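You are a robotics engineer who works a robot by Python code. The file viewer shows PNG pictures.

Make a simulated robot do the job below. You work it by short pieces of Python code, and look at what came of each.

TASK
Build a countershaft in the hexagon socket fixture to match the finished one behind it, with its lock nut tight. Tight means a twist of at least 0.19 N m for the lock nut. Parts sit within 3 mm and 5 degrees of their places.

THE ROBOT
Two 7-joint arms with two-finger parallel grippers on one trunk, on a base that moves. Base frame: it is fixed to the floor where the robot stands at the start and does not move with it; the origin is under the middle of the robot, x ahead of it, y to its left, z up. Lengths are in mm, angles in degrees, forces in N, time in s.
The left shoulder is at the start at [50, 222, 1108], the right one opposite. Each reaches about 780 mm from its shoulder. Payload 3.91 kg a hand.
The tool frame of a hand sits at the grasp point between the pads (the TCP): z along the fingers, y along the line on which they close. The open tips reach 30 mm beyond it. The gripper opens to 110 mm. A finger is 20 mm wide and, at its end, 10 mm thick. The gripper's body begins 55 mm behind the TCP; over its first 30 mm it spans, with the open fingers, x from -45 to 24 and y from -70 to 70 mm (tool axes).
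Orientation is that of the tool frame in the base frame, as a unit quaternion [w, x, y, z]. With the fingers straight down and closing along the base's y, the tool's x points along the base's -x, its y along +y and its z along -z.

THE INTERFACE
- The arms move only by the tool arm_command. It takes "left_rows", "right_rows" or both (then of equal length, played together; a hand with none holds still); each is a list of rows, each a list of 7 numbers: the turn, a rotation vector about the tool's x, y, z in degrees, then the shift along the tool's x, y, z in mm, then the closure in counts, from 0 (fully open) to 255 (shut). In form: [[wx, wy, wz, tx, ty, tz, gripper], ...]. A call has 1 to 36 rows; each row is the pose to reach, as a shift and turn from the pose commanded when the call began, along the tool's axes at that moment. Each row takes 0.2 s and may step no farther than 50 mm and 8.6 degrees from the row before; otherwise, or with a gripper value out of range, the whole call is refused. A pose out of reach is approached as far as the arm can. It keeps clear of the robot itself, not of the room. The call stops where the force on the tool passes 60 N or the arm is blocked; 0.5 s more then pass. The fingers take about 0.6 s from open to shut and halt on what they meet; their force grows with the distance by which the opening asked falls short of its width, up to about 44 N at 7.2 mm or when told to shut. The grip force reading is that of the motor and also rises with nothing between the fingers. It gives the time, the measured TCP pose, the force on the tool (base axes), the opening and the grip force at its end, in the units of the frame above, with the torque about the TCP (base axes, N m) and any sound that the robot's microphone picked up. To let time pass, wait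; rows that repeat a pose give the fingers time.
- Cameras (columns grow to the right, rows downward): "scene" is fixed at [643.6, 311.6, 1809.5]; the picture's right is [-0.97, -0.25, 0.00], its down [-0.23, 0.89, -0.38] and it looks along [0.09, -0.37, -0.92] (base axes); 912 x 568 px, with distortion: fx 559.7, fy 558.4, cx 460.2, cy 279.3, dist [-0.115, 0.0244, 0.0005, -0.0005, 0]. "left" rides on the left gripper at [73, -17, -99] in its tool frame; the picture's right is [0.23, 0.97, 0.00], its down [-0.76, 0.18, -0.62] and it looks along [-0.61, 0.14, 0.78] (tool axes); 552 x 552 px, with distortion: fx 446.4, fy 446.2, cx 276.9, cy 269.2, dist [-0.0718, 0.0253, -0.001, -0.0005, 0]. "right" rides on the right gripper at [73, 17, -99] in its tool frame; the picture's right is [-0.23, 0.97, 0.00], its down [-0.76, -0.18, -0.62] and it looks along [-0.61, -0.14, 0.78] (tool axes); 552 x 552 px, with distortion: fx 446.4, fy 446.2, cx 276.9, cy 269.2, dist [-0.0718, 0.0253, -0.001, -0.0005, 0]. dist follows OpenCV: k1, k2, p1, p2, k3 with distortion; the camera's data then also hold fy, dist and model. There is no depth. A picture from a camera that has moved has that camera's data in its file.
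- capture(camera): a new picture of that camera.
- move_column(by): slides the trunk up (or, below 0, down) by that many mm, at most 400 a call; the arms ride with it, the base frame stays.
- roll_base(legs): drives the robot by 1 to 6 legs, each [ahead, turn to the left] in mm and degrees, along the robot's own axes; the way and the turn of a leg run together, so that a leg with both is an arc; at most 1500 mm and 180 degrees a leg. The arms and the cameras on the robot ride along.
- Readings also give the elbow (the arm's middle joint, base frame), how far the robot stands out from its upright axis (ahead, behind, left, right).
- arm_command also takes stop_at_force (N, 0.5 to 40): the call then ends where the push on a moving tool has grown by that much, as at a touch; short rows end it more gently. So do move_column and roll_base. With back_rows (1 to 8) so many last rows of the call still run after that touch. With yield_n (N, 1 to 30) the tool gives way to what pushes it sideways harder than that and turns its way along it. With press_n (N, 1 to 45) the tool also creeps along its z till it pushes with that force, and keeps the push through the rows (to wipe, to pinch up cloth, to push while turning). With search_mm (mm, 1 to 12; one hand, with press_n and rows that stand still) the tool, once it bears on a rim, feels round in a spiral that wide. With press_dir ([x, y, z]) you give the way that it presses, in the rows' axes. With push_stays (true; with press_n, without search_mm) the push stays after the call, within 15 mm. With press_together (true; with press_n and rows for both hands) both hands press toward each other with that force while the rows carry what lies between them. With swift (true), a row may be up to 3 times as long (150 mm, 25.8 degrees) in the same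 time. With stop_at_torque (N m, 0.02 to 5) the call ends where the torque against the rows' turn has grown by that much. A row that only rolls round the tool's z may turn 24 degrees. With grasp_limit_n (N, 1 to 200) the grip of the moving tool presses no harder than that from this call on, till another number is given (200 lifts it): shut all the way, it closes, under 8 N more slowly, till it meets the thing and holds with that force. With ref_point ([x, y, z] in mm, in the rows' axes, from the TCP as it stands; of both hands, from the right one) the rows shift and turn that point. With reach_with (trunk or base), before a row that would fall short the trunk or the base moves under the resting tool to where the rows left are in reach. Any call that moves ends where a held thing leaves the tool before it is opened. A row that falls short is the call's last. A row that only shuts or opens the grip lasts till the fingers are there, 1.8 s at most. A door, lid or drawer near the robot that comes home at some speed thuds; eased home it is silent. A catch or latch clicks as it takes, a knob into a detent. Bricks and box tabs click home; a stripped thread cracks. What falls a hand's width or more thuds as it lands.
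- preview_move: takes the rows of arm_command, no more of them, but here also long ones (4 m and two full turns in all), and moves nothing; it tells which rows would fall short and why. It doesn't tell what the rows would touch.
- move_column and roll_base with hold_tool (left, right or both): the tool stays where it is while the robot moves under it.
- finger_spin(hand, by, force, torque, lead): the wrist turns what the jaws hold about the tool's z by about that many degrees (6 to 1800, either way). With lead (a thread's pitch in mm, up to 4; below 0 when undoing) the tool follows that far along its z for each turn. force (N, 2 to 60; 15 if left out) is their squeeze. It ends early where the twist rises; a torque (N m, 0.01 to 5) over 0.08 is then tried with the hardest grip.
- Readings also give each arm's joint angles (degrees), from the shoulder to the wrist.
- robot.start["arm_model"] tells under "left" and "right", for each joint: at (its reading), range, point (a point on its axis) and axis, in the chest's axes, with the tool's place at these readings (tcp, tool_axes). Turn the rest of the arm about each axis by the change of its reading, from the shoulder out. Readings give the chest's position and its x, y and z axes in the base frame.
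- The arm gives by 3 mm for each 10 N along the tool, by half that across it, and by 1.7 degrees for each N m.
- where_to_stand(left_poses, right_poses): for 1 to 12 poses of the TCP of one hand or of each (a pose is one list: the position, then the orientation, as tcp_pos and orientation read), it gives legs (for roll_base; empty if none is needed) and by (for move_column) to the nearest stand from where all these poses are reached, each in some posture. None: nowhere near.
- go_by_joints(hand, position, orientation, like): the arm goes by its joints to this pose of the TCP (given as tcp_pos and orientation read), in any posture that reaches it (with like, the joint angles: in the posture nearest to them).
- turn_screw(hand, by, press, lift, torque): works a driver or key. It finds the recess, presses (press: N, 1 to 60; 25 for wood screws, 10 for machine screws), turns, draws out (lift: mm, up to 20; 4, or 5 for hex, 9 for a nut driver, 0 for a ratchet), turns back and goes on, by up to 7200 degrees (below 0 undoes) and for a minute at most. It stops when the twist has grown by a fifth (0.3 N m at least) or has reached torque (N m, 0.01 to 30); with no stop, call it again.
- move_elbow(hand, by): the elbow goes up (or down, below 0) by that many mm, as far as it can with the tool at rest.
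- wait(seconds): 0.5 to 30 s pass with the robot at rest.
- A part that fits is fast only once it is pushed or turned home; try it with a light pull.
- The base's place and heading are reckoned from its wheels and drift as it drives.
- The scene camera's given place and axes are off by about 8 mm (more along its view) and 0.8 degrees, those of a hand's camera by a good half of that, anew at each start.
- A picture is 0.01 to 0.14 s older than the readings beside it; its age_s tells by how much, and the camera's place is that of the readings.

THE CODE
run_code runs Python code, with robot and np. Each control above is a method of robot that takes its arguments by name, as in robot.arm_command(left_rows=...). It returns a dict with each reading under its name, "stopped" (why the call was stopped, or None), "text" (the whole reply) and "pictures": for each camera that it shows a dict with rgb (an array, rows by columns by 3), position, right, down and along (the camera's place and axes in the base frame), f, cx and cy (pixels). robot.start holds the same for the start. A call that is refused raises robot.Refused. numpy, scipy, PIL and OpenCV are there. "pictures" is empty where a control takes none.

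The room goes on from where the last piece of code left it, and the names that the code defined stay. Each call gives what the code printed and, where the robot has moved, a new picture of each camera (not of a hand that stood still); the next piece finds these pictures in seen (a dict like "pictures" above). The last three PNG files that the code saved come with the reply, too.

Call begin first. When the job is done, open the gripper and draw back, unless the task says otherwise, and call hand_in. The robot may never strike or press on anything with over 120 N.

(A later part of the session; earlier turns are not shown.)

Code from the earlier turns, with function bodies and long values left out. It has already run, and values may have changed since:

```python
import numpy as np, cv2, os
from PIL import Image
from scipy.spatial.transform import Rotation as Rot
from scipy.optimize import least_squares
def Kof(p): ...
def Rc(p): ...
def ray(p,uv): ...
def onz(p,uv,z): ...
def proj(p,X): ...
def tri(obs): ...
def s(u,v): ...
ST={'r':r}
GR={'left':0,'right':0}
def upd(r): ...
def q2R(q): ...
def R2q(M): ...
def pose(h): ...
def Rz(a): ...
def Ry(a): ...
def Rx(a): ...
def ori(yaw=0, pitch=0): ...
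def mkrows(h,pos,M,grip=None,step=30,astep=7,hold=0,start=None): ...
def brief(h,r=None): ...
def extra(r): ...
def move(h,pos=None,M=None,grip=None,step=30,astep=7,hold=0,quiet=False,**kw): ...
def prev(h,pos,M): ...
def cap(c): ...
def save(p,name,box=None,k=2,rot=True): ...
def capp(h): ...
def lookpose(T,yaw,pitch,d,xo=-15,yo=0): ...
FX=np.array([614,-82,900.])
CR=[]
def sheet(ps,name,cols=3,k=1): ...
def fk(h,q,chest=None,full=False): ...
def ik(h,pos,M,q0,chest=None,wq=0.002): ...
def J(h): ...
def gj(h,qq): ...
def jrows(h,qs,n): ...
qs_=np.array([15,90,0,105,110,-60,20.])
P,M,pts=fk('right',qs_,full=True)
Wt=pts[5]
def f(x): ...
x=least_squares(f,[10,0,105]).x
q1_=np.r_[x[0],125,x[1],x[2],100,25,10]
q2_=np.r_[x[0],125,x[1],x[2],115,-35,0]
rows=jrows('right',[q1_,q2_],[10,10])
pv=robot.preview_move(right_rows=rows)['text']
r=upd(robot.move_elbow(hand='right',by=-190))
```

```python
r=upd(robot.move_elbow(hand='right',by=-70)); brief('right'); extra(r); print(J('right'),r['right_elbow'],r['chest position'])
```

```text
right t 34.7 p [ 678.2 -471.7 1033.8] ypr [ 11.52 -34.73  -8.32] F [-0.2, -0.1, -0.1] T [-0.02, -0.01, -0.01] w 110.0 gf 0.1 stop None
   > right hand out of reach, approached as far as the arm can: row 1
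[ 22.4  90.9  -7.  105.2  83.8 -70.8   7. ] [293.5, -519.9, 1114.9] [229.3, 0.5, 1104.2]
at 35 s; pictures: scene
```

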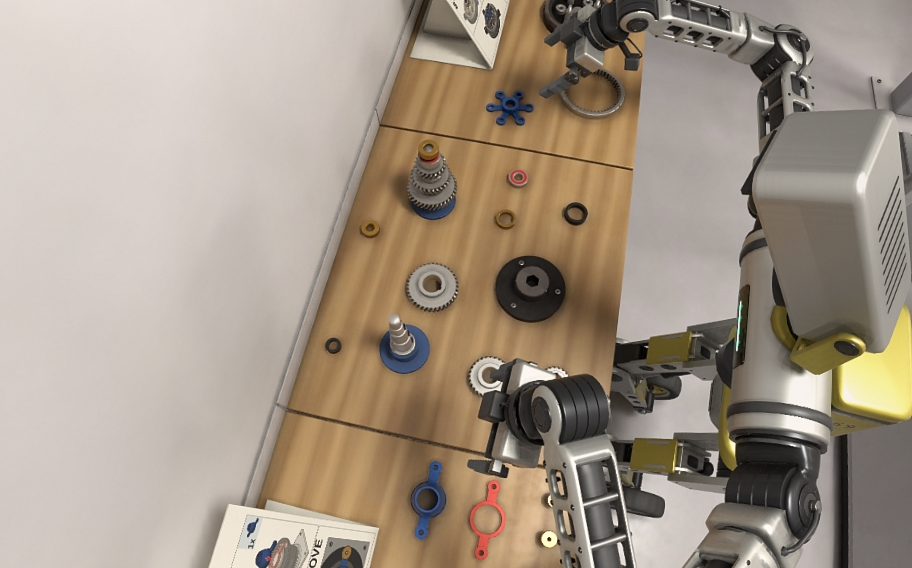

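```python
qq=J('right').copy(); qq[5]=-35; qq[4]=90
print(fk('right',qq))
r=upd(robot.arm_command(right_rows=jrows('right',[qq],[7]))); brief('right'); print(J('right'),r['right_elbow'])
r=upd(robot.move_elbow(hand='right',by=-120)); brief('right'); extra(r); print(J('right'),r['right_elbow'],r['chest position'])
```

```text
(array([ 743.14, -426.11, 1122.46]), array([[-0.34, -0.2 ,  0.92],
       [-0.04,  0.98,  0.2 ],
       [-0.94,  0.03, -0.35]]))
right t 36.4 p [ 742.5 -427.6 1121.1] ypr [  6.12 -69.72   5.66] F [-0.1, 0.3, 0.2] T [0.0, 0.03, 0.0] w 110.0 gf 0.0 stop None
[ 24.4  90.9  -9.3 105.4  89.2 -34.6   8. ] [293.5, -519.9, 1114.9]
right t 36.9 p [ 742.5 -427.7 1120.7] ypr [  6.12 -69.72   5.66] F [0.0, -0.6, -0.9] T [-0.02, 0.04, 0.02] w 110.0 gf 0.1 stop None
   > right hand out of reach, approached as far as the arm can: row 1
[ 24.3  90.9  -9.4 105.4  89.2 -34.5   7.9] [293.5, -519.9, 1114.9] [229.3, 0.6, 1104.3]
at 37 s; pictures: scene, right
```

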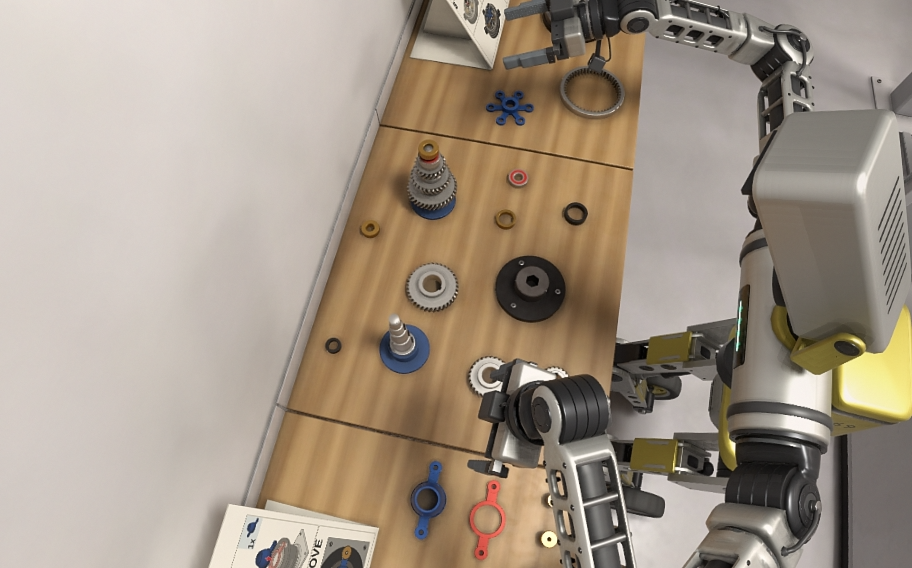

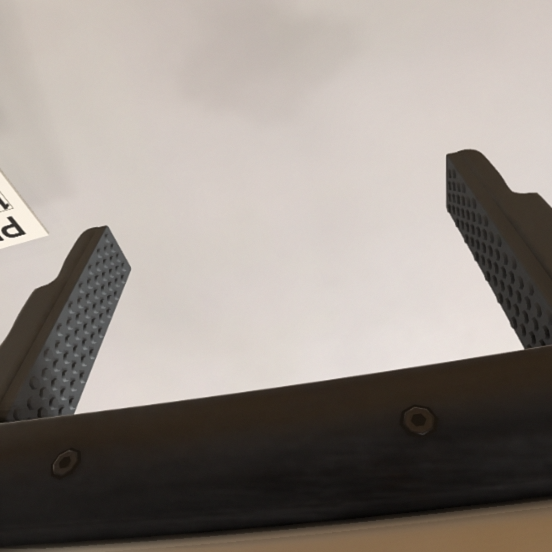

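```python
qq=np.array([35,72,-15,104,100,-25,8.]); P,M,pts=fk('right',qq,full=True); print(P,M[:,2],pts[5],pts[3])
rows=jrows('right',[qq],[8]); pv=robot.preview_move(right_rows=rows)['text']; print(pv)
if 'every row' in pv and P[2]>1070:
    r=upd(robot.arm_command(right_rows=rows)); brief('right'); print(J('right'),r['right_elbow'])
```

```text
[ 773.91 -344.57 1149.26] [0.88 0.47 0.  ] [ 605.96 -433.4  1148.85] [ 349.63 -503.33 1035.98]
every row is in reach
right t 39.0 p [ 773.5 -346.9 1150.6] ypr [-61.92 -63.78  89.92] F [-0.2, 0.6, 0.1] T [0.0, 0.03, -0.01] w 110.0 gf 0.1 stop None
[ 33.3  69.4 -11.1 103.7  98.1 -28.    7.8] [350.8, -504.0, 1027.5]
at 39 s; pictures: scene, right
```

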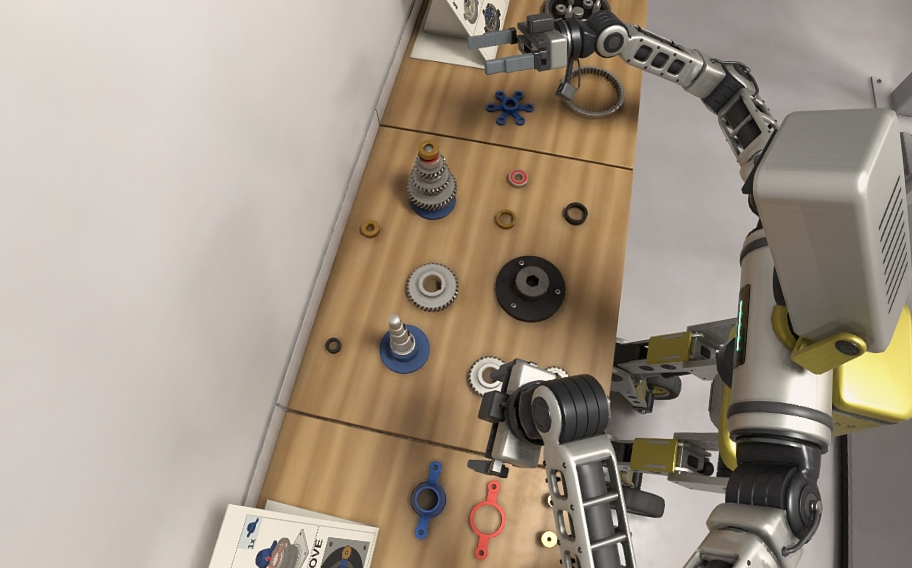

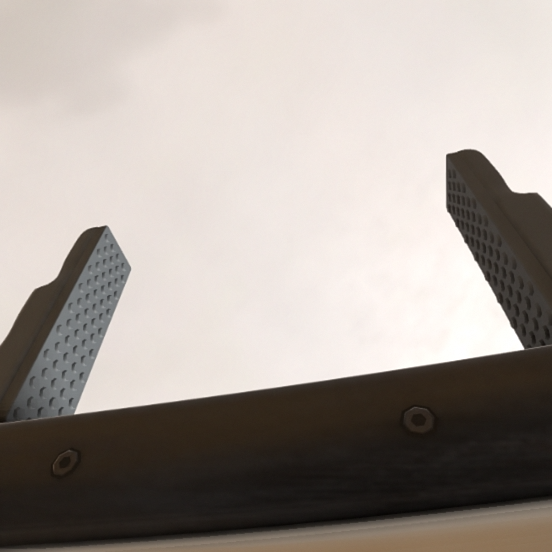

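```python
prev('right',[690,-140,1130],ori(45,60))
move('right',[690,-140,1130],ori(45,60)); print(J('right'),ST['r']['right_elbow'])
r=upd(robot.move_elbow(hand='right',by=100)); brief('right'); extra(r); print(J('right'),r['right_elbow'],r['chest position'])
```

```text
every row is in reach
right t 41.0 p [ 689.3 -140.3 1128.9] ypr [ 45.21 -60.26  -0.15] F [0.6, -0.2, -0.2] T [0.02, 0.0, -0.02] w 110.0 gf 0.1 stop None
   > right joints allow a turn about the tool's z of: [160.0, -190.0]
[ 67.1  53.  -35.6 122.3  79.  -69.7  16.9] [455.3, -453.2, 1047.9]
right t 42.5 p [ 689.7 -140.2 1129.3] ypr [ 45.15 -59.99  -0.13] F [-0.1, 0.2, -0.3] T [0.01, 0.01, 0.02] w 110.0 gf 0.1 stop None
[104.4  65.1 -81.2 122.1  89.8 -47.   19.4] [414.7, -482.0, 1144.7] [228.5, -0.5, 1105.9]
at 43 s; pictures: scene, right
```

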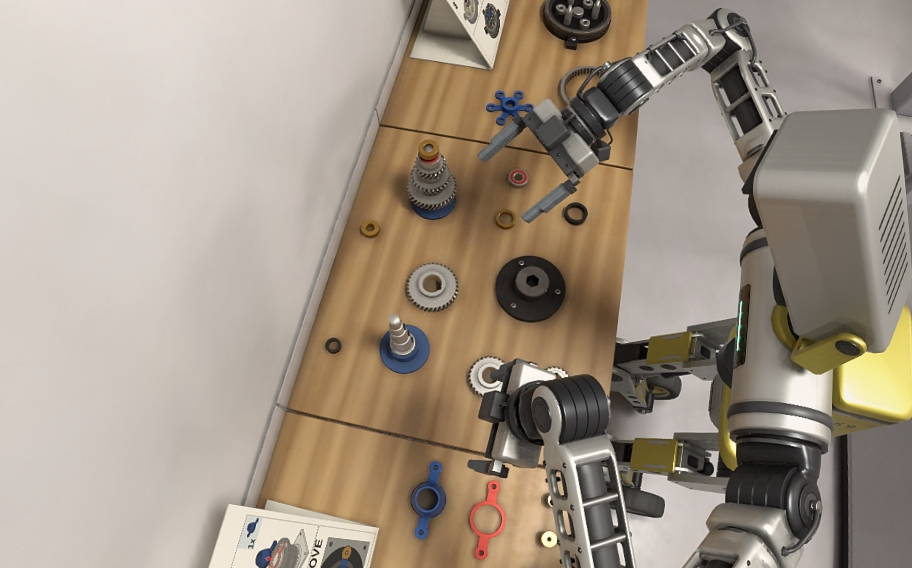

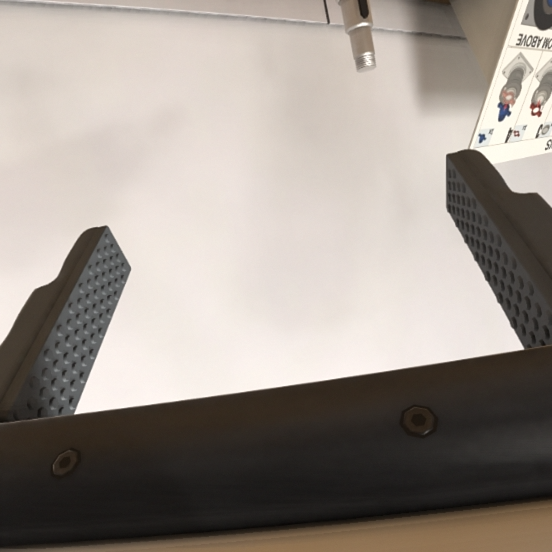

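```python
def ok(h,p,M):
    t=robot.preview_move(**{h+'_rows':mkrows(h,p,M,step=45,astep=8)})['text']
    if 'every row is in reach' in t: return True
    print('NOT',np.round(p),t); return False
for yaw,pit,d in [(45,25,100),(90,25,90),(90,0,90),(130,0,90),(45,0,130),(0,0,90),(0,25,90),(-40,0,90),(-80,0,90)]:
    p,M=lookpose(FX,yaw,pit,d)
    if ok('right',p,M):
        move('right',p,M,hold=2,quiet=True); CR.append(capp('right')); brief('right'); print(J('right'))
sheet(CR[2:],'a.png')
```

```text
right t 44.4 p [ 573.5 -122.5  983.3] ypr [ 44.79 -25.07   0.17] F [-0.3, -0.6, -0.5] T [0.0, 0.05, 0.0] w 110.0 gf 0.1 stop None
[104.9  56.5 -93.2 138.   86.9 -70.   39.1]
right t 46.3 p [ 616.  -132.9  976.3] ypr [ 90.28 -24.91  -0.15] F [0.4, 0.4, -0.1] T [0.0, -0.01, -0.02] w 110.0 gf 0.0 stop None
[ 97.   55.3 -89.8 117.1 108.3 -71.5 -29.9]
right t 47.6 p [613.9 -96.5 989.3] ypr [89.84  0.24 -0.08] F [-0.2, -0.3, 0.4] T [0.01, 0.01, 0.03] w 110.0 gf 0.0 stop None
[107.7  33.1 -96.  110.3 105.1 -88.8 -13.8]
right t 49.3 p [622.8 -94.8 988.2] ypr [130.31  -0.16   0.2 ] F [0.5, -0.4, 0.6] T [0.0, -0.02, 0.01] w 110.0 gf 0.0 stop None
[104.3  32.5 -92.6 107.9 103.4 -91.3 -55.2]
right t 52.4 p [ 604.3  -91.  1030.5] ypr [44.56 -0.11 -0.04] F [0.2, 0.3, 0.3] T [-0.02, -0.02, 0.02] w 110.0 gf 0.1 stop None
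[116.2  32.2 -97.2 109.5 112.9 -89.3  31. ]
right t 54.3 p [597.8 -81.5 988.9] ypr [ 0.11 -0.11  0.11] F [-0.3, -0.4, 0.2] T [0.01, 0.03, 0.0] w 110.0 gf 0.1 stop None
[ 116.1   30.3 -104.3  112.8  110.5  -81.1   77.7]
right t 55.6 p [562.6 -83.1 977.6] ypr [  0.22 -24.96   0.07] F [-0.9, -0.3, -0.4] T [0.0, 0.0, 0.0] w 110.0 gf 0.1 stop None
[ 123.3   29.6 -108.7  137.    84.3  -74.5  106.7]
right t 57.5 p [603.8 -73.1 991. ] ypr [-40.13   0.1   -0.4 ] F [-0.6, -0.1, -0.4] T [-0.02, -0.03, 0.01] w 110.0 gf 0.0 stop None
[ 117.5   27.6 -106.2  110.3  112.3  -79.9  117.3]
right t 59.4 p [611.8 -66.5 990.3] ypr [-79.86   0.38   0.28] F [0.4, -0.5, -0.5] T [0.04, -0.01, 0.02] w 110.0 gf 0.0 stop None
[ 121.5   25.3 -111.4  108.5  115.3  -75.2  154.4]
at 59 s; pictures: scene, right, a.png
```

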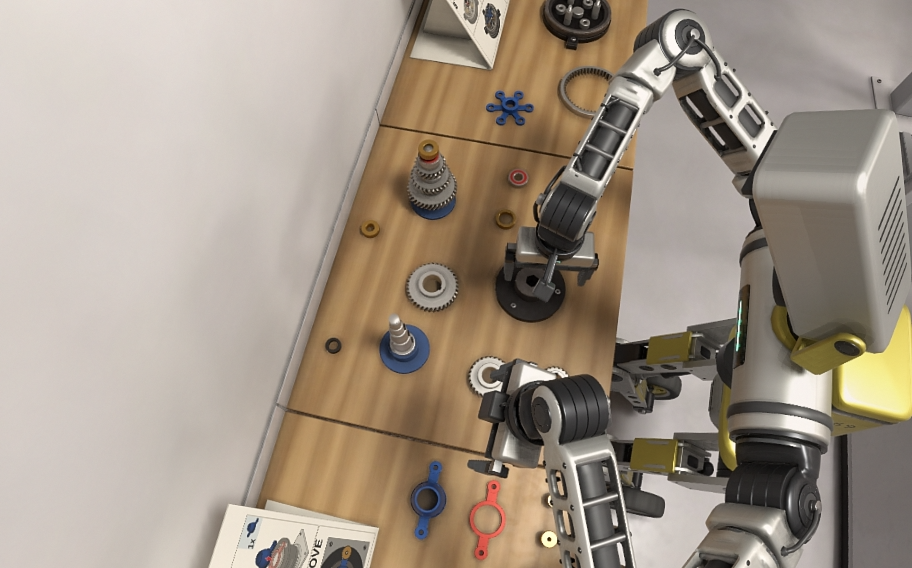

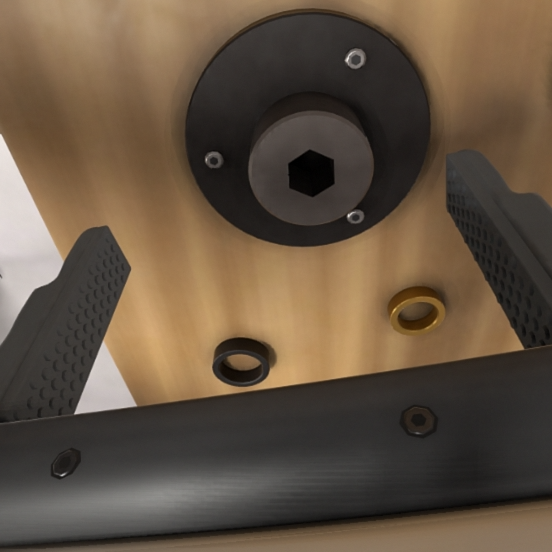

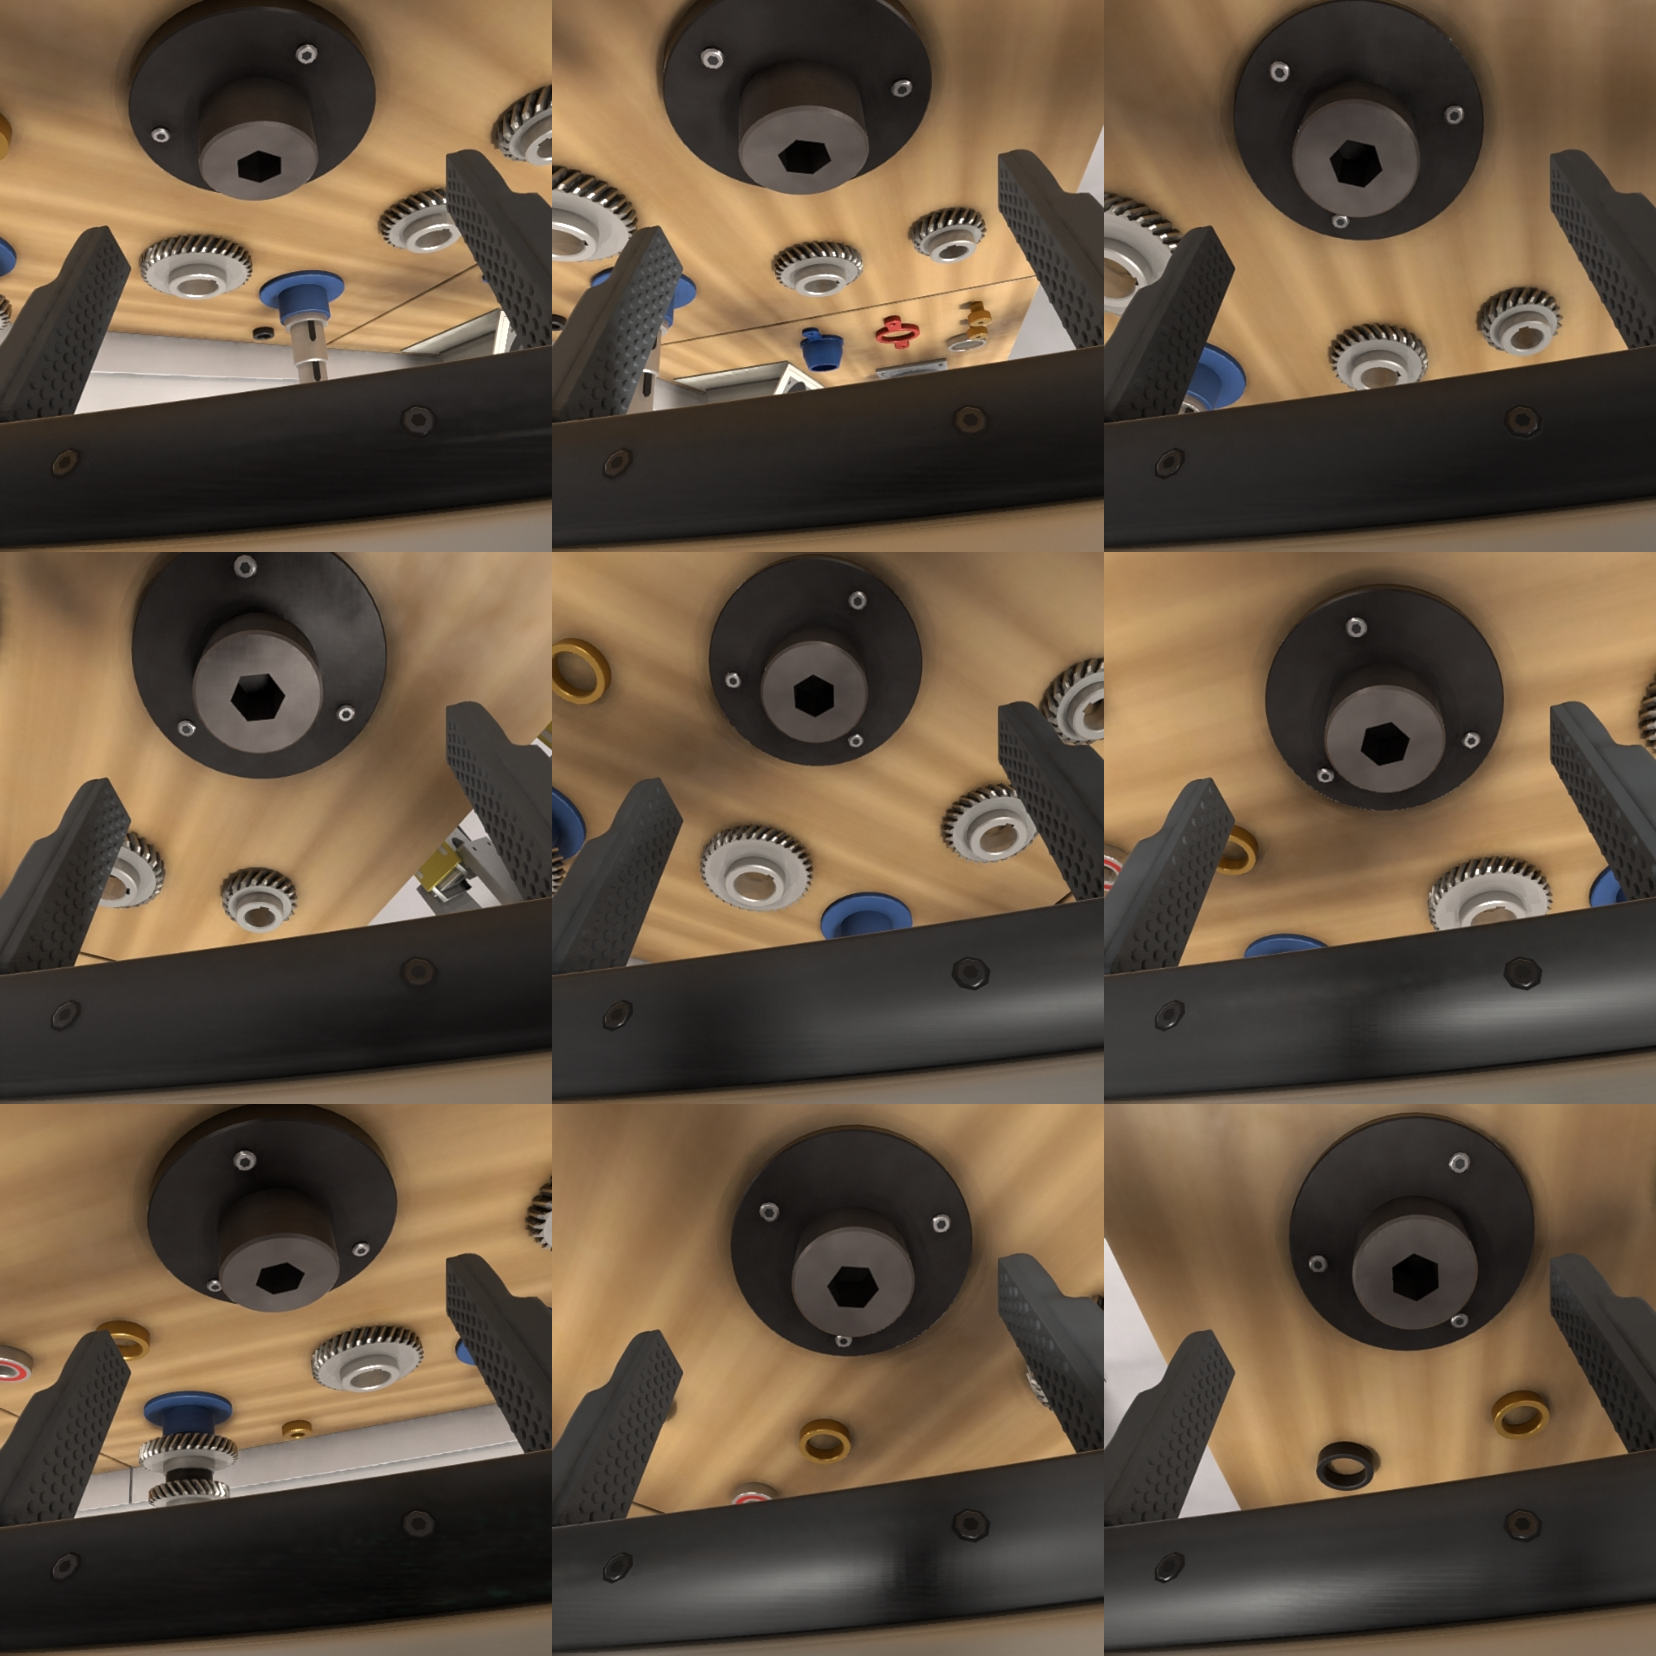

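```python
move('right',[620,-200,1050],ori(-20,0),quiet=True)
move('right',[620,-330,1060],ori(30,10))
move('left',[620,50,1060],ori(0,10),quiet=True)
CL=[]
for yaw,pit,d in [(0,0,130),(-50,0,90),(-50,25,100),(-20,28,100),(0,0,90),(45,20,90),(50,0,90),(100,0,90),(140,0,100)]:
    p,M=lookpose(FX,yaw,pit,d)
    if ok('left',p,M):
        move('left',p,M,hold=2,quiet=True); CL.append(capp('left')); brief('left'); print(J('left'))
sheet(CL,'a.png')
```

```text
right t 63.9 p [ 619.1 -328.1 1059.2] ypr [30.04 -9.94 -0.17] F [-0.6, -0.6, 0.5] T [-0.03, -0.06, -0.03] w 110.0 gf 0.0 stop None
   > right joints allow a turn about the tool's z of: [160.0, -180.0]
left t 67.3 p [ 599.2  -81.9 1028.3] ypr [0.23 0.11 0.23] F [0.0, 0.7, 0.4] T [-0.06, 0.02, 0.0] w 110.1 gf 0.0 stop None
[112.    0.3 -92.6  85.9 -67.8  89.5 -94.8]
left t 69.3 p [604.  -71.8 990. ] ypr [-50.05  -0.36   0.04] F [0.2, 0.9, -0.2] T [0.0, 0.02, 0.0] w 110.1 gf 0.1 stop None
[ 104.6    2.8  -91.6   89.9  -75.7   89.  -143.3]
left t 70.6 p [579.8 -40.5 984.6] ypr [-49.96 -24.74  -0.33] F [0.2, -0.1, 0.2] T [-0.01, 0.02, -0.01] w 110.1 gf 0.1 stop None
[ 104.2   21.1  -92.3  121.   -96.7   69.7 -126.6]
left t 72.3 p [557.4 -60.1 981.8] ypr [-19.96 -28.21   0.03] F [0.6, -0.7, 0.4] T [-0.02, 0.0, 0.0] w 110.1 gf 0.0 stop None
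[ 109.1    7.6  -94.5  122.1 -103.5   81.1  -82.3]
left t 73.8 p [599.2 -83.9 990.1] ypr [0.   0.23 0.  ] F [-0.1, 0.4, 0.4] T [-0.01, 0.0, 0.03] w 110.1 gf 0.0 stop None
[103.1   0.6 -89.9  88.3 -76.6  90.7 -92.1]
left t 76.1 p [ 581.2 -112.   979.6] ypr [ 44.9  -20.19   0.01] F [0.8, 0.2, 0.7] T [-0.02, -0.03, 0.04] w 110.1 gf 0.1 stop None
[111.1 -14.7 -98.1  84.4 -80.6  95.  -38.7]
left t 77.8 p [603.3 -93.1 989.6] ypr [50.16  0.    0.  ] F [0.1, -0.6, 0.0] T [0.02, 0.01, -0.01] w 110.1 gf 0.0 stop None
[104.8  -1.3 -91.9  85.4 -75.   88.8 -43.4]
left t 79.9 p [616.4 -96.6 989.5] ypr [100.14   0.16   0.01] F [-0.4, -0.7, 0.2] T [-0.02, 0.01, 0.0] w 110.1 gf 0.0 stop None
[108.   -2.9 -96.3  81.4 -71.1  85.7   2.8]
left t 81.6 p [626.2 -93.5 999.5] ypr [139.76  -0.04  -0.11] F [0.3, 0.5, -0.6] T [-0.01, -0.04, -0.05] w 110.1 gf 0.1 stop None
[111.2  -2.9 -98.9  79.4 -67.2  84.8  39.3]
at 82 s; pictures: scene, right, left, a.png
```

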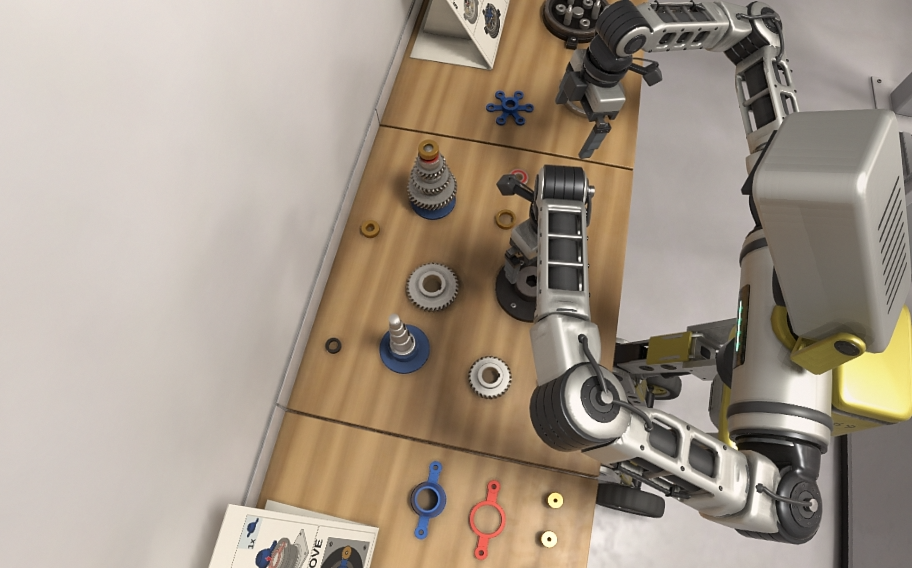

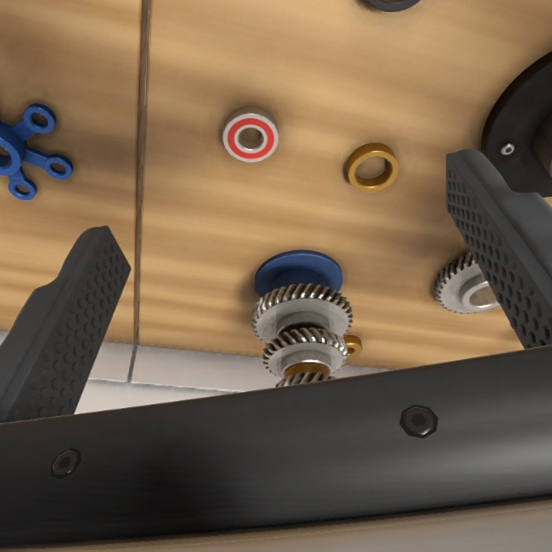

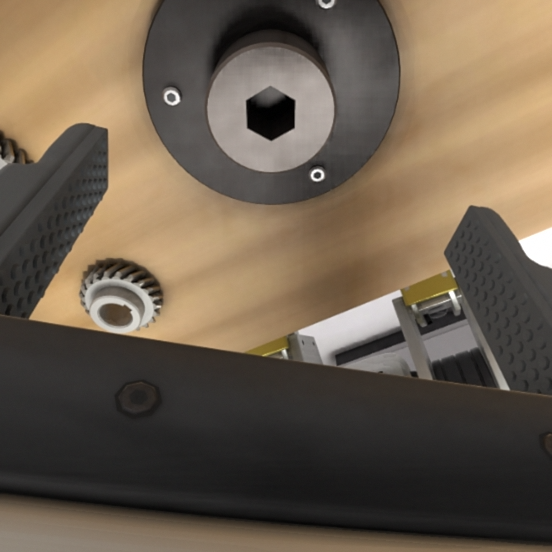

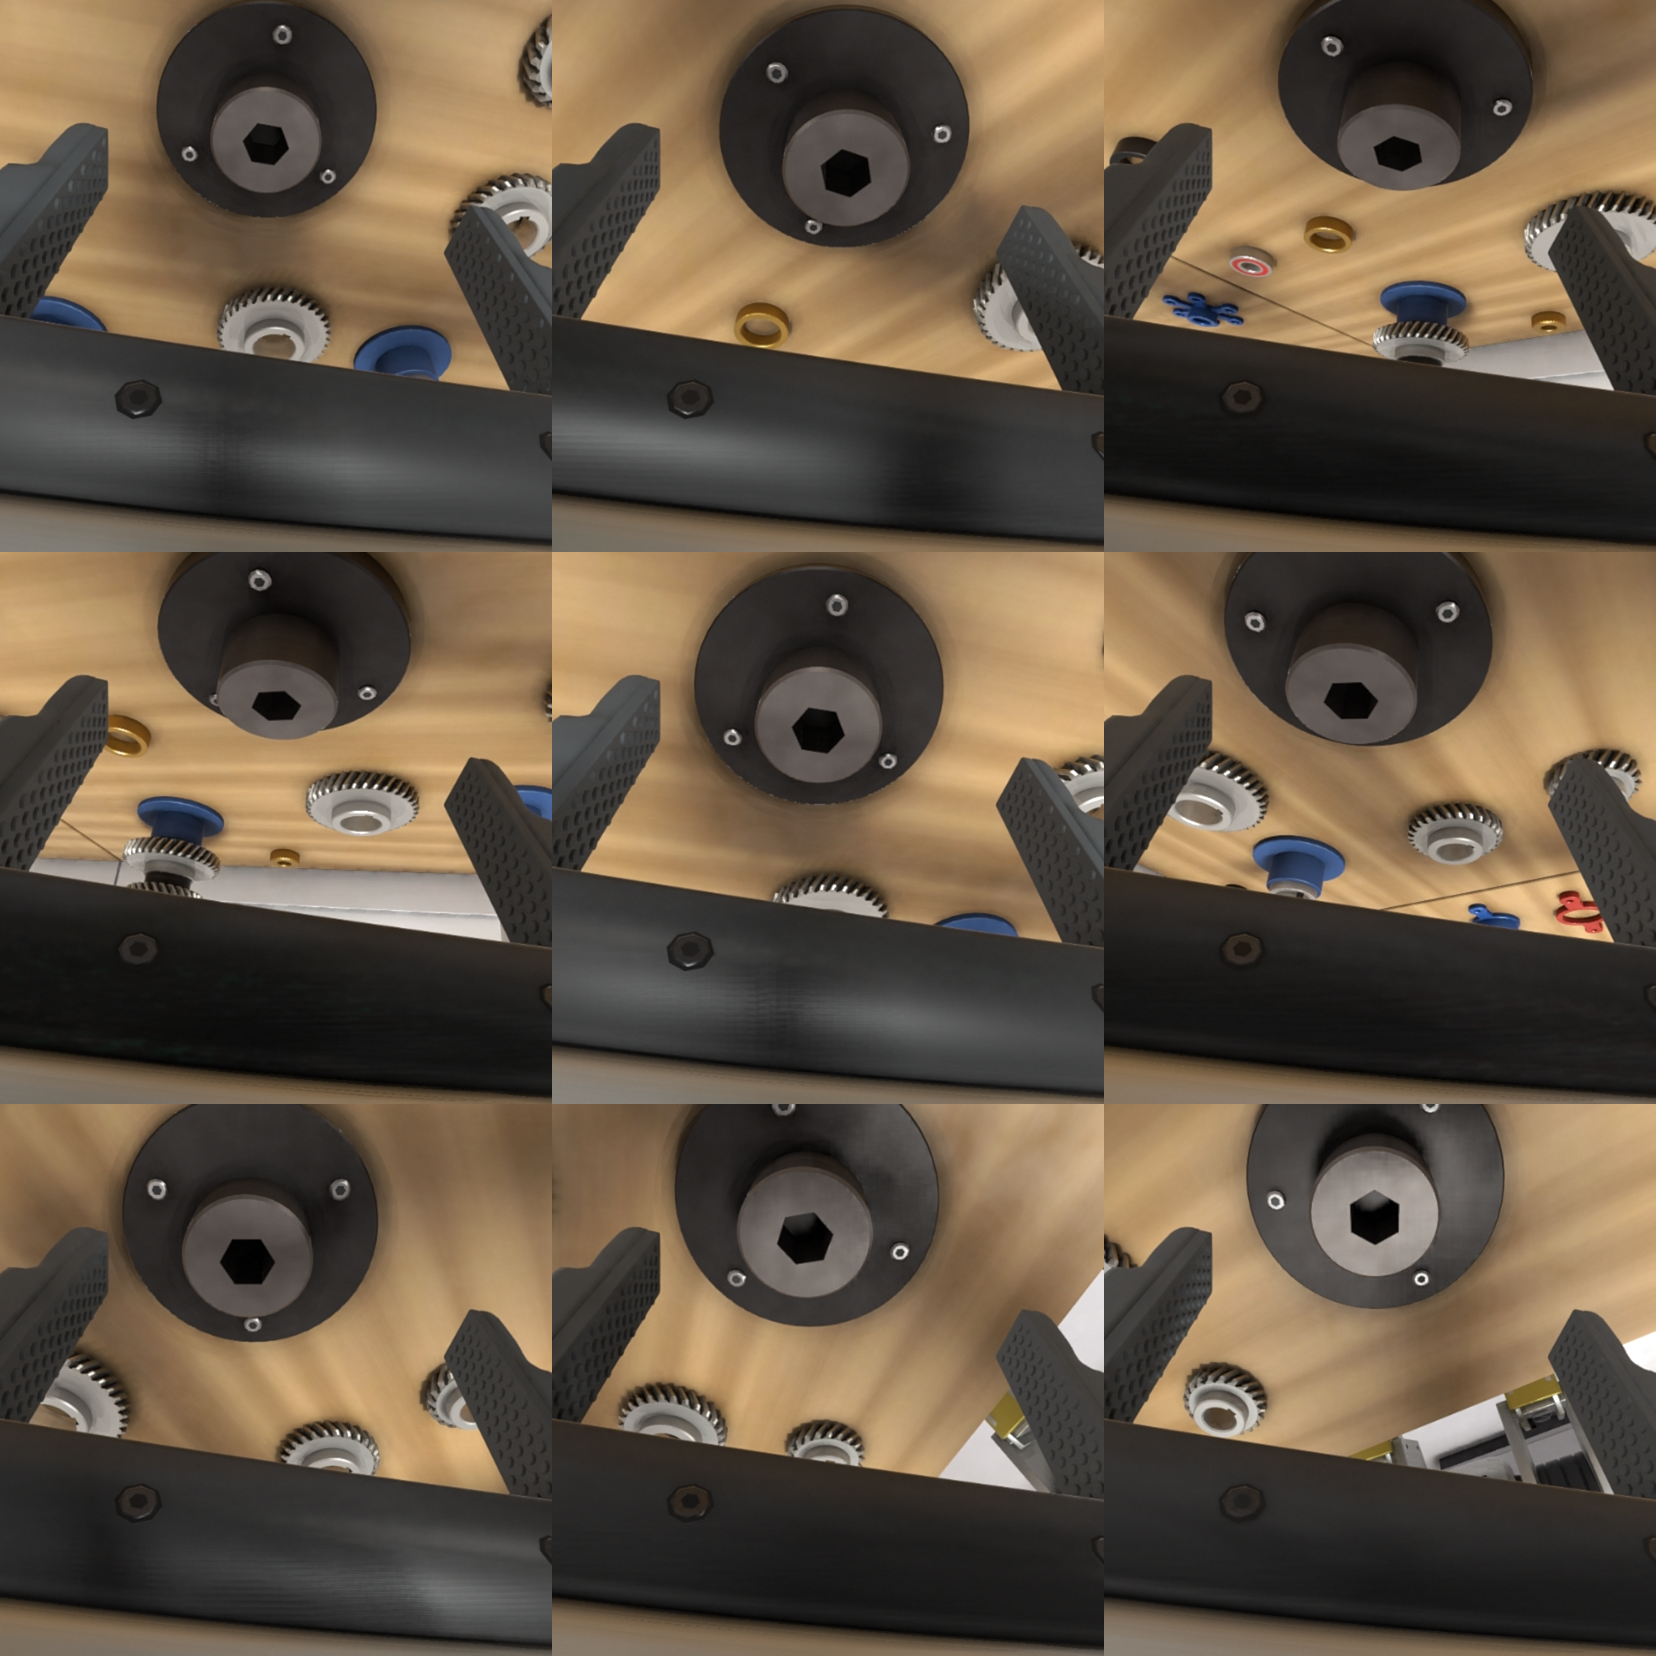

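```python
from scipy import ndimage as ndi
def gray(p): return cv2.cvtColor(p['rgb'],cv2.COLOR_RGB2GRAY).astype(np.float32)
def hexblob(p,c):
    g=gray(p); u,v=np.round(c).astype(int); r=45
    y0,x0=max(v-r,0),max(u-r,0); sub=g[y0:v+r,x0:u+r]
    m=ndi.binary_opening(sub<22,iterations=2); lab,n=ndi.label(m)
    if n==0: return None
    k=np.argmax(ndi.sum(m,lab,range(1,n+1)))+1
    ys,xs=np.nonzero(lab==k); return np.array([xs.mean()+x0,ys.mean()+y0])
obs=[]
for p in CR+CL:
    c=hexblob(p,proj(p,[614,-82,905])[0]); obs.append((p,c))
print(tri(obs[:len(CR)])); print(tri(obs[len(CR):len(CR)+7]))
```

```text
(array([627.11, -86.06, 897.94]), [array([ 0.1, -4.1]), array([3. , 2.3]), array([2.6, 1.9]), array([-1.2,  2. ]), array([-1.3, -2.8]), array([ 0.9, -7. ]), array([ 1.7, -2.2]), array([ 1.2, -1.9]), array([0.2, 4.1]), array([ 0.4, -1.1]), array([ 1.6, -1. ])])
(array([627.08, -82.43, 885.65]), [array([-1.9,  1.9]), array([-5.5, -3. ]), array([-2.6, -4.5]), array([ 0.4, -2.2]), array([-1.2, -0.4]), array([-1.3,  3.1]), array([-3.6,  8.4])])
at 82 s; pictures: none, as the robot has not moved
```

```python
CAL={'left':np.zeros(6),'right':np.zeros(6)}
def cor(p,c=None):
    c=CAL[p['hand']] if c is None else c
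    R0=Rc(p); R1=R0@Rot.from_rotvec(c[:3],degrees=True).as_matrix()
    d=dict(p); d['position']=np.array(p['position'])+R0@c[3:6]; d['right'],d['down'],d['along']=R1.T; return d
def fproj(p,X):
    c=(np.atleast_2d(X)-p['position'])@np.array([p['right'],p['down'],p['along']]).T
    x=c[:,0]/c[:,2];y=c[:,1]/c[:,2];r2=x*x+y*y;k1,k2,p1,p2,k3=p['dist']
    f_=1+k1*r2+k2*r2*r2
    return np.c_[(x*f_+2*p1*x*y+p2*(r2+2*x*x))*p['f']+p['cx'],(y*f_+p1*(r2+2*y*y)+2*p2*x*y)*p['fy']+p['cy']]
# manual screw picks (sheet coordinates), refined by centroid
def sheetpt(i,u,v): return np.array([u-552*(i%3),v-552*(i//3)],float)
scrR={0:[(306,54),(161,135)],1:[(712,59),(902,88)],2:[(1279,71),(1454,114),(1340,221)],3:[(245,567),(186,728),(346,714)],4:[(857,600),(733,680),(855,741)],5:[(1356,627),(1325,775),(1471,740)],6:[(245,1160),(361,1249)],7:[(769,1211),(941,1223),(843,1340)],8:[(1459,1163),(1318,1264),(1459,1321)]}
scrL={0:[(282,35),(189,154),(328,176)],1:[(777,73),(942,133),(813,227)],2:[(1331,46),(1502,107)],3:[(259,580),(367,693)],4:[(836,605),(732,737),(888,761)],5:[(1255,622),(1447,612)],6:[(157,1189),(340,1189),(253,1324)],7:[(736,1279),(900,1251)],8:[(1275,1200),(1421,1278)]}
def screwc(p,c):
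    g=cv2.resize(gray(p),None,fx=4,fy=4,interpolation=cv2.INTER_CUBIC); u,v=(c+0.5)*4-0.5; r=56
    u,v=int(u),int(v); y0,x0=max(v-r,0),max(u-r,0); sub=g[y0:v+r,x0:u+r]
    yy,xx=np.mgrid[:sub.shape[0],:sub.shape[1]]
    bg=np.median(np.r_[sub[0],sub[-1],sub[:,0],sub[:,-1]]); m=ndi.binary_fill_holes((sub>bg+28)&(np.hypot(xx+x0-u,yy+y0-v)<52))
    ys,xs=np.nonzero(m); cc=np.array([xs.mean()+x0,ys.mean()+y0]); return (cc+0.5)/4-0.5
SO=[]
for views,scr in ((CR[2:],scrR),(CL,scrL)):
    for i,l in scr.items():
        for uv in l:
            c0=sheetpt(i,*uv); c=screwc(views[i],c0)
            if np.linalg.norm(c-c0)>2.5: c=c0
            X=onz(views[i],c,868); a=np.degrees(np.arctan2(X[1]+84,X[0]-627))%360
            SO.append((views[i],c,int(((a-0)%360)//120),a))
print([round(o[3]) for o in SO])
HO=[(p,c) for p,c in obs[:len(CR)+7]]
def res(x):
    cal={'right':x[:6],'left':x[6:12]}; out=[]
    for p,c,k,a in SO: out+=list(fproj(cor(p,cal[p['hand']]),np.r_[x[15+2*k:17+2*k],x[21]])[0]-c)
    for p,c in HO: out+=list(fproj(cor(p,cal[p['hand']]),x[12:15])[0]-c)
    out+=list(x[:3]/0.5)+list(x[6:9]/0.5)+list(x[3:6]/4)+list(x[9:12]/4)
    return np.array(out)
x0=np.r_[np.zeros(12),627,-84,895,650,-45,585,-84,650,-125,868]
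sol=least_squares(res,x0,loss='soft_l1'); print(sol.x); print(np.sqrt(np.mean(sol.fun**2))); print(sol.fun.reshape(-1,2).T)
```

```text
[185, 304, 305, 183, 305, 183, 61, 304, 63, 181, 185, 304, 59, 187, 303, 58, 186, 61, 187, 59, 302, 60, 187, 301, 181, 298, 70, 177, 66, 306, 175, 70, 179, 74, 181, 300, 68, 293, 189, 295, 188, 68, 60, 191, 54, 193]
[  -0.61    0.21    0.45   -0.7    -5.95   -1.41    0.02   -0.48    0.27   -2.68    1.35    8.4   627.25  -85.77  891.54  651.08  -40.87  577.21  -88.
  655.2  -128.44  864.37]
0.9909239118125296
[[ 0.59 -0.29  0.39  0.73  0.77  1.11  0.89  0.12 -0.05  0.3   0.62 -0.16  0.28  0.6   0.28  0.32 -1.28 -1.53 -0.28  0.06 -0.08 -1.84 -2.23 -1.53 -0.3   0.14
  -0.18 -0.09 -0.35  0.13  1.4   0.53  1.13  1.64 -0.03  0.38  0.13 -0.41 -0.04 -1.37 -1.11 -1.47  1.62  2.29 -1.29 -0.85 -0.12  1.28  0.91 -3.24 -1.72 -0.3
   1.    0.83 -1.43 -0.41  0.01 -0.57 -1.37  0.27  1.04  0.08  0.34 -0.57 -1.21  0.9  -0.96 -0.18 -0.35  0.34]
 [-0.36 -0.13 -0.57 -0.26  0.77  0.89  0.23 -1.73 -0.69 -1.33  0.44  0.72  0.31 -0.18  0.42 -0.47  1.41  0.84  0.13  0.2   0.26 -0.02  0.33 -0.95  0.44  0.33
   0.38  0.75  0.62 -0.52  0.24 -0.12  0.36  0.28 -1.18 -1.39 -1.24 -0.6  -0.16  1.4   1.92  0.99 -2.22 -1.76  0.11  0.02 -1.9  -0.33 -0.14  0.55  0.44 -3.41
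   0.05 -0.43  1.58  0.07  0.32 -1.27  0.04  0.04  0.56 -2.07  0.05  1.3   0.42  0.04  0.54 -1.49 -0.67  2.1 ]]
at 82 s; pictures: none, as the robot has not moved
```

```python
CAL['right']=sol.x[:6].copy();CAL['left']=sol.x[6:12].copy()
def circ(c,r,n=48,a0=0,a1=360,M=None):
    a=np.radians(np.linspace(a0,a1,n,endpoint=False)); P=np.c_[r*np.cos(a),r*np.sin(a),0*a]; T=np.c_[-np.sin(a),np.cos(a),0*a]
    if M is not None: P=P@M.T;T=T@M.T
    return P+np.array(c),T
def hexa(c,R,ang,n=6):
    P=[];T=[]
    for k in range(6):
        a=np.radians(ang+60*k);b=a+np.pi/3;A=R*np.array([np.cos(a),np.sin(a),0]);B=R*np.array([np.cos(b),np.sin(b),0])
        for t in np.linspace(.2,.8,n): P.append(A*(1-t)+B*t+c);T.append((B-A)/R)
    return np.array(P),np.array(T)
def smooth(p):
    if 'sm' not in p: p['sm']=cv2.GaussianBlur(p['rgb'].astype(np.float32),(0,0),0.7)
    return p['sm']
def snap(p,pc,P,T,w=3,pol=0,thr=4,chan=None):
    uv=fproj(pc,P); t=fproj(pc,P+0.1*T)-uv; t/=np.linalg.norm(t,axis=1)[:,None]+1e-12; n=np.c_[t[:,1],-t[:,0]]
    ss=np.arange(-w-1,w+1.01,0.25); G=uv[:,None,:]+ss[None,:,None]*n[:,None,:]
    im=smooth(p); V=cv2.remap(im,G[...,0].astype(np.float32),G[...,1].astype(np.float32),cv2.INTER_CUBIC)
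    if chan is not None: V=(V@np.array(chan,np.float32))[...,None]
    D=(V[:,4:]-V[:,:-4]); sc_=ss[2:-2]
    m=np.sqrt((D**2).mean(2)) if pol==0 else pol*D.mean(2)
    k=m[:,2:-2].argmax(1)+2; i=np.arange(len(k)); a,b,c=m[i,k-1],m[i,k],m[i,k+1]
    off=sc_[k]+0.25*np.clip(0.5*(a-c)/(a-2*b+c-1e-9),-1,1)
    good=(b>thr)&(k>2)&(k<m.shape[1]-3)&(uv.min(1)>4)&(uv[:,0]<im.shape[1]-5)&(uv[:,1]<im.shape[0]-5)
    return uv+off[:,None]*n,n,good
def efit(views,model,x0,ws=(4,3,2),prior=None,thr=4,chan=None,fs=0.4,cams=None):
    # model(x,pc)-> P,T ; returns x
    x=np.array(x0,float); pcs=cams or [cor(p) for p in views]
    for w in ws:
        E=[snap(p,pc,*model(x,pc),w=w,thr=thr,chan=chan) for p,pc in zip(views,pcs)]
        def f(x):
            o=[(((fproj(pc,model(x,pc)[0])-e)*n).sum(1))[g] for pc,(e,n,g) in zip(pcs,E)]
            if prior is not None: o.append(prior(x))
            return np.concatenate(o)
        s_=least_squares(f,x,loss='cauchy',f_scale=fs); x=s_.x
    efit.med=np.median(np.abs(s_.fun)); efit.n=len(s_.fun); return x
def overlay(p,curves,k=4,pad=25,pc=None,box=None,rot=False):
    pc=cor(p) if pc is None else pc
    uvs=[fproj(pc,np.array(c)) for c in curves]; A=np.vstack(uvs)
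    x0,y0=np.maximum(A.min(0)-pad,0).astype(int); x1,y1=np.minimum(A.max(0)+pad,[p['rgb'].shape[1],p['rgb'].shape[0]]).astype(int)
    if box: x0,y0,x1,y1=box
    im=cv2.resize(np.ascontiguousarray(p['rgb'][y0:y1,x0:x1]),None,fx=k,fy=k,interpolation=cv2.INTER_CUBIC)
    cols=[(0,255,0),(255,0,255),(0,255,255),(255,255,0),(255,60,60),(80,120,255)]
    for j,uv in enumerate(uvs):
        for u,v in uv: cv2.circle(im,(int(((u-x0+.5)*k-.5)*16),int(((v-y0+.5)*k-.5)*16)),20,cols[j%6],-1,cv2.LINE_AA,4)
    return im[::-1,::-1] if rot else im
def tile(ims,name,cols=3):
    H=max(i.shape[0] for i in ims);W=max(i.shape[1] for i in ims); cols=min(cols,len(ims)); o=np.zeros((H*((len(ims)+cols-1)//cols),W*cols,3),np.uint8)
    for j,i in enumerate(ims): o[H*(j//cols):H*(j//cols)+i.shape[0],W*(j%cols):W*(j%cols)+i.shape[1]]=i
    Image.fromarray(o).save(name)
hm=lambda x,pc: hexa(np.array([x[0],x[1],891.5]),x[2],x[3])
for p in CR+CL:
    x=efit([p],hm,[627.2,-85.8,10.3,32],ws=(5,4,3,2)); print(p['hand'],x,round(efit.med,2),efit.n)
tile([overlay(p,[hm([627.2,-85.8,x[2],x[3]],0)[0],circ([627.2,-85.8,891.5],24)[0]],k=3) for p in (CR[4],CR[7],CR[8],CL[2],CL[4],CL[8])],'a.png')
```

```text
right [628.56 -85.15  12.78  32.62] 0.07 36
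right [628.8  -86.78  12.67  32.03] 0.1 36
right [628.   -85.82  12.66  31.86] 0.11 36
right [628.2  -85.63  12.72  32.77] 0.09 36
right [628.53 -86.26  12.76  32.67] 0.09 36
right [627.93 -85.01  12.77  32.71] 0.1 36
right [627.78 -86.21  12.69  32.45] 0.09 36
right [627.78 -86.31  12.71  32.75] 0.07 36
right [626.93 -84.96  12.66  32.67] 0.06 36
right [627.6  -85.92  12.74  32.64] 0.07 36
right [628.65 -85.91  12.71  32.2 ] 0.13 36
left [627.61 -85.54  12.72  32.47] 0.06 36
left [627.88 -85.56  12.76  33.02] 0.1 36
left [627.62 -86.29  12.77  32.46] 0.06 36
left [627.43 -86.33  12.69  32.8 ] 0.08 36
left [628.65 -85.53  12.75  32.4 ] 0.06 36
left [627.78 -85.39  12.71  32.7 ] 0.08 36
left [626.87 -85.94  12.74  33.09] 0.07 36
left [628.11 -84.48  12.76  32.47] 0.07 36
left [627.61 -86.44  12.69  32.46] 0.1 36
at 82 s; pictures: a.png
```

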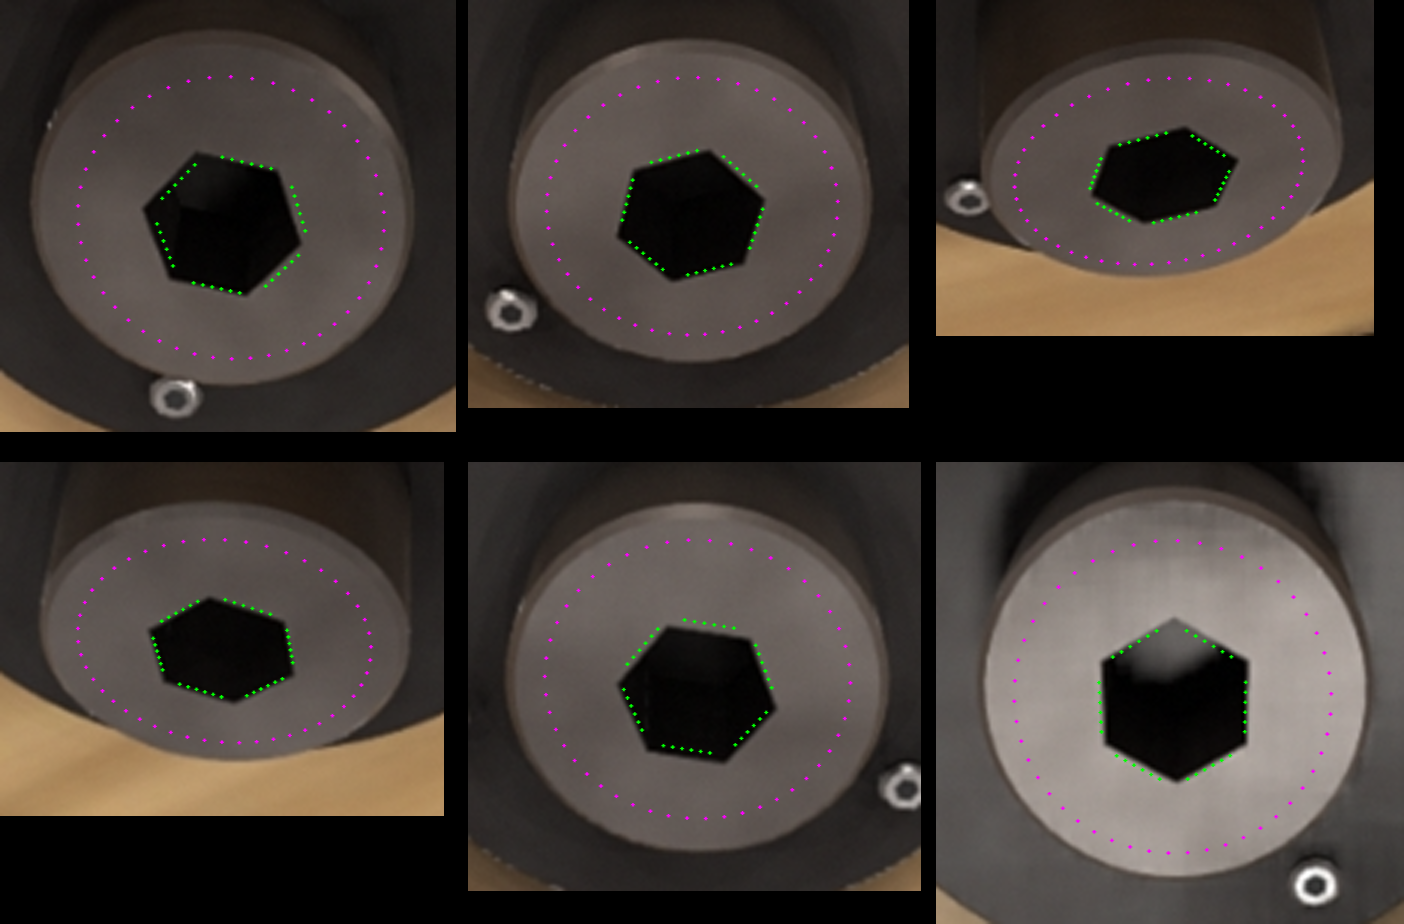

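```python
SOCK=np.array([627.9,-85.8,891.5])
move('left',[610,-20,1030],ori(60,0),quiet=True)
GV={}
def look(h,T,yaw,pit,d,xo=-5,yo=0,quiet=True):
    p,M=lookpose(T,yaw,pit,d,xo,yo)
    if ok(h,p,M):
        move(h,p,M,hold=2,quiet=quiet); return capp(h)
GV['small']=[look('left',[548,76,875],y,pt,d) for y,pt,d in [(60,0,90),(0,-15,80),(-30,-15,80)]]
GV['mid']=[look('left',[657,94,875],y,pt,d) for y,pt,d in [(-30,-15,80),(20,-15,80),(70,-10,90)]]
sheet([v for v in GV['small']+GV['mid'] if v],'a.png')
```

```text
at 95 s; pictures: scene, left, a.png
```

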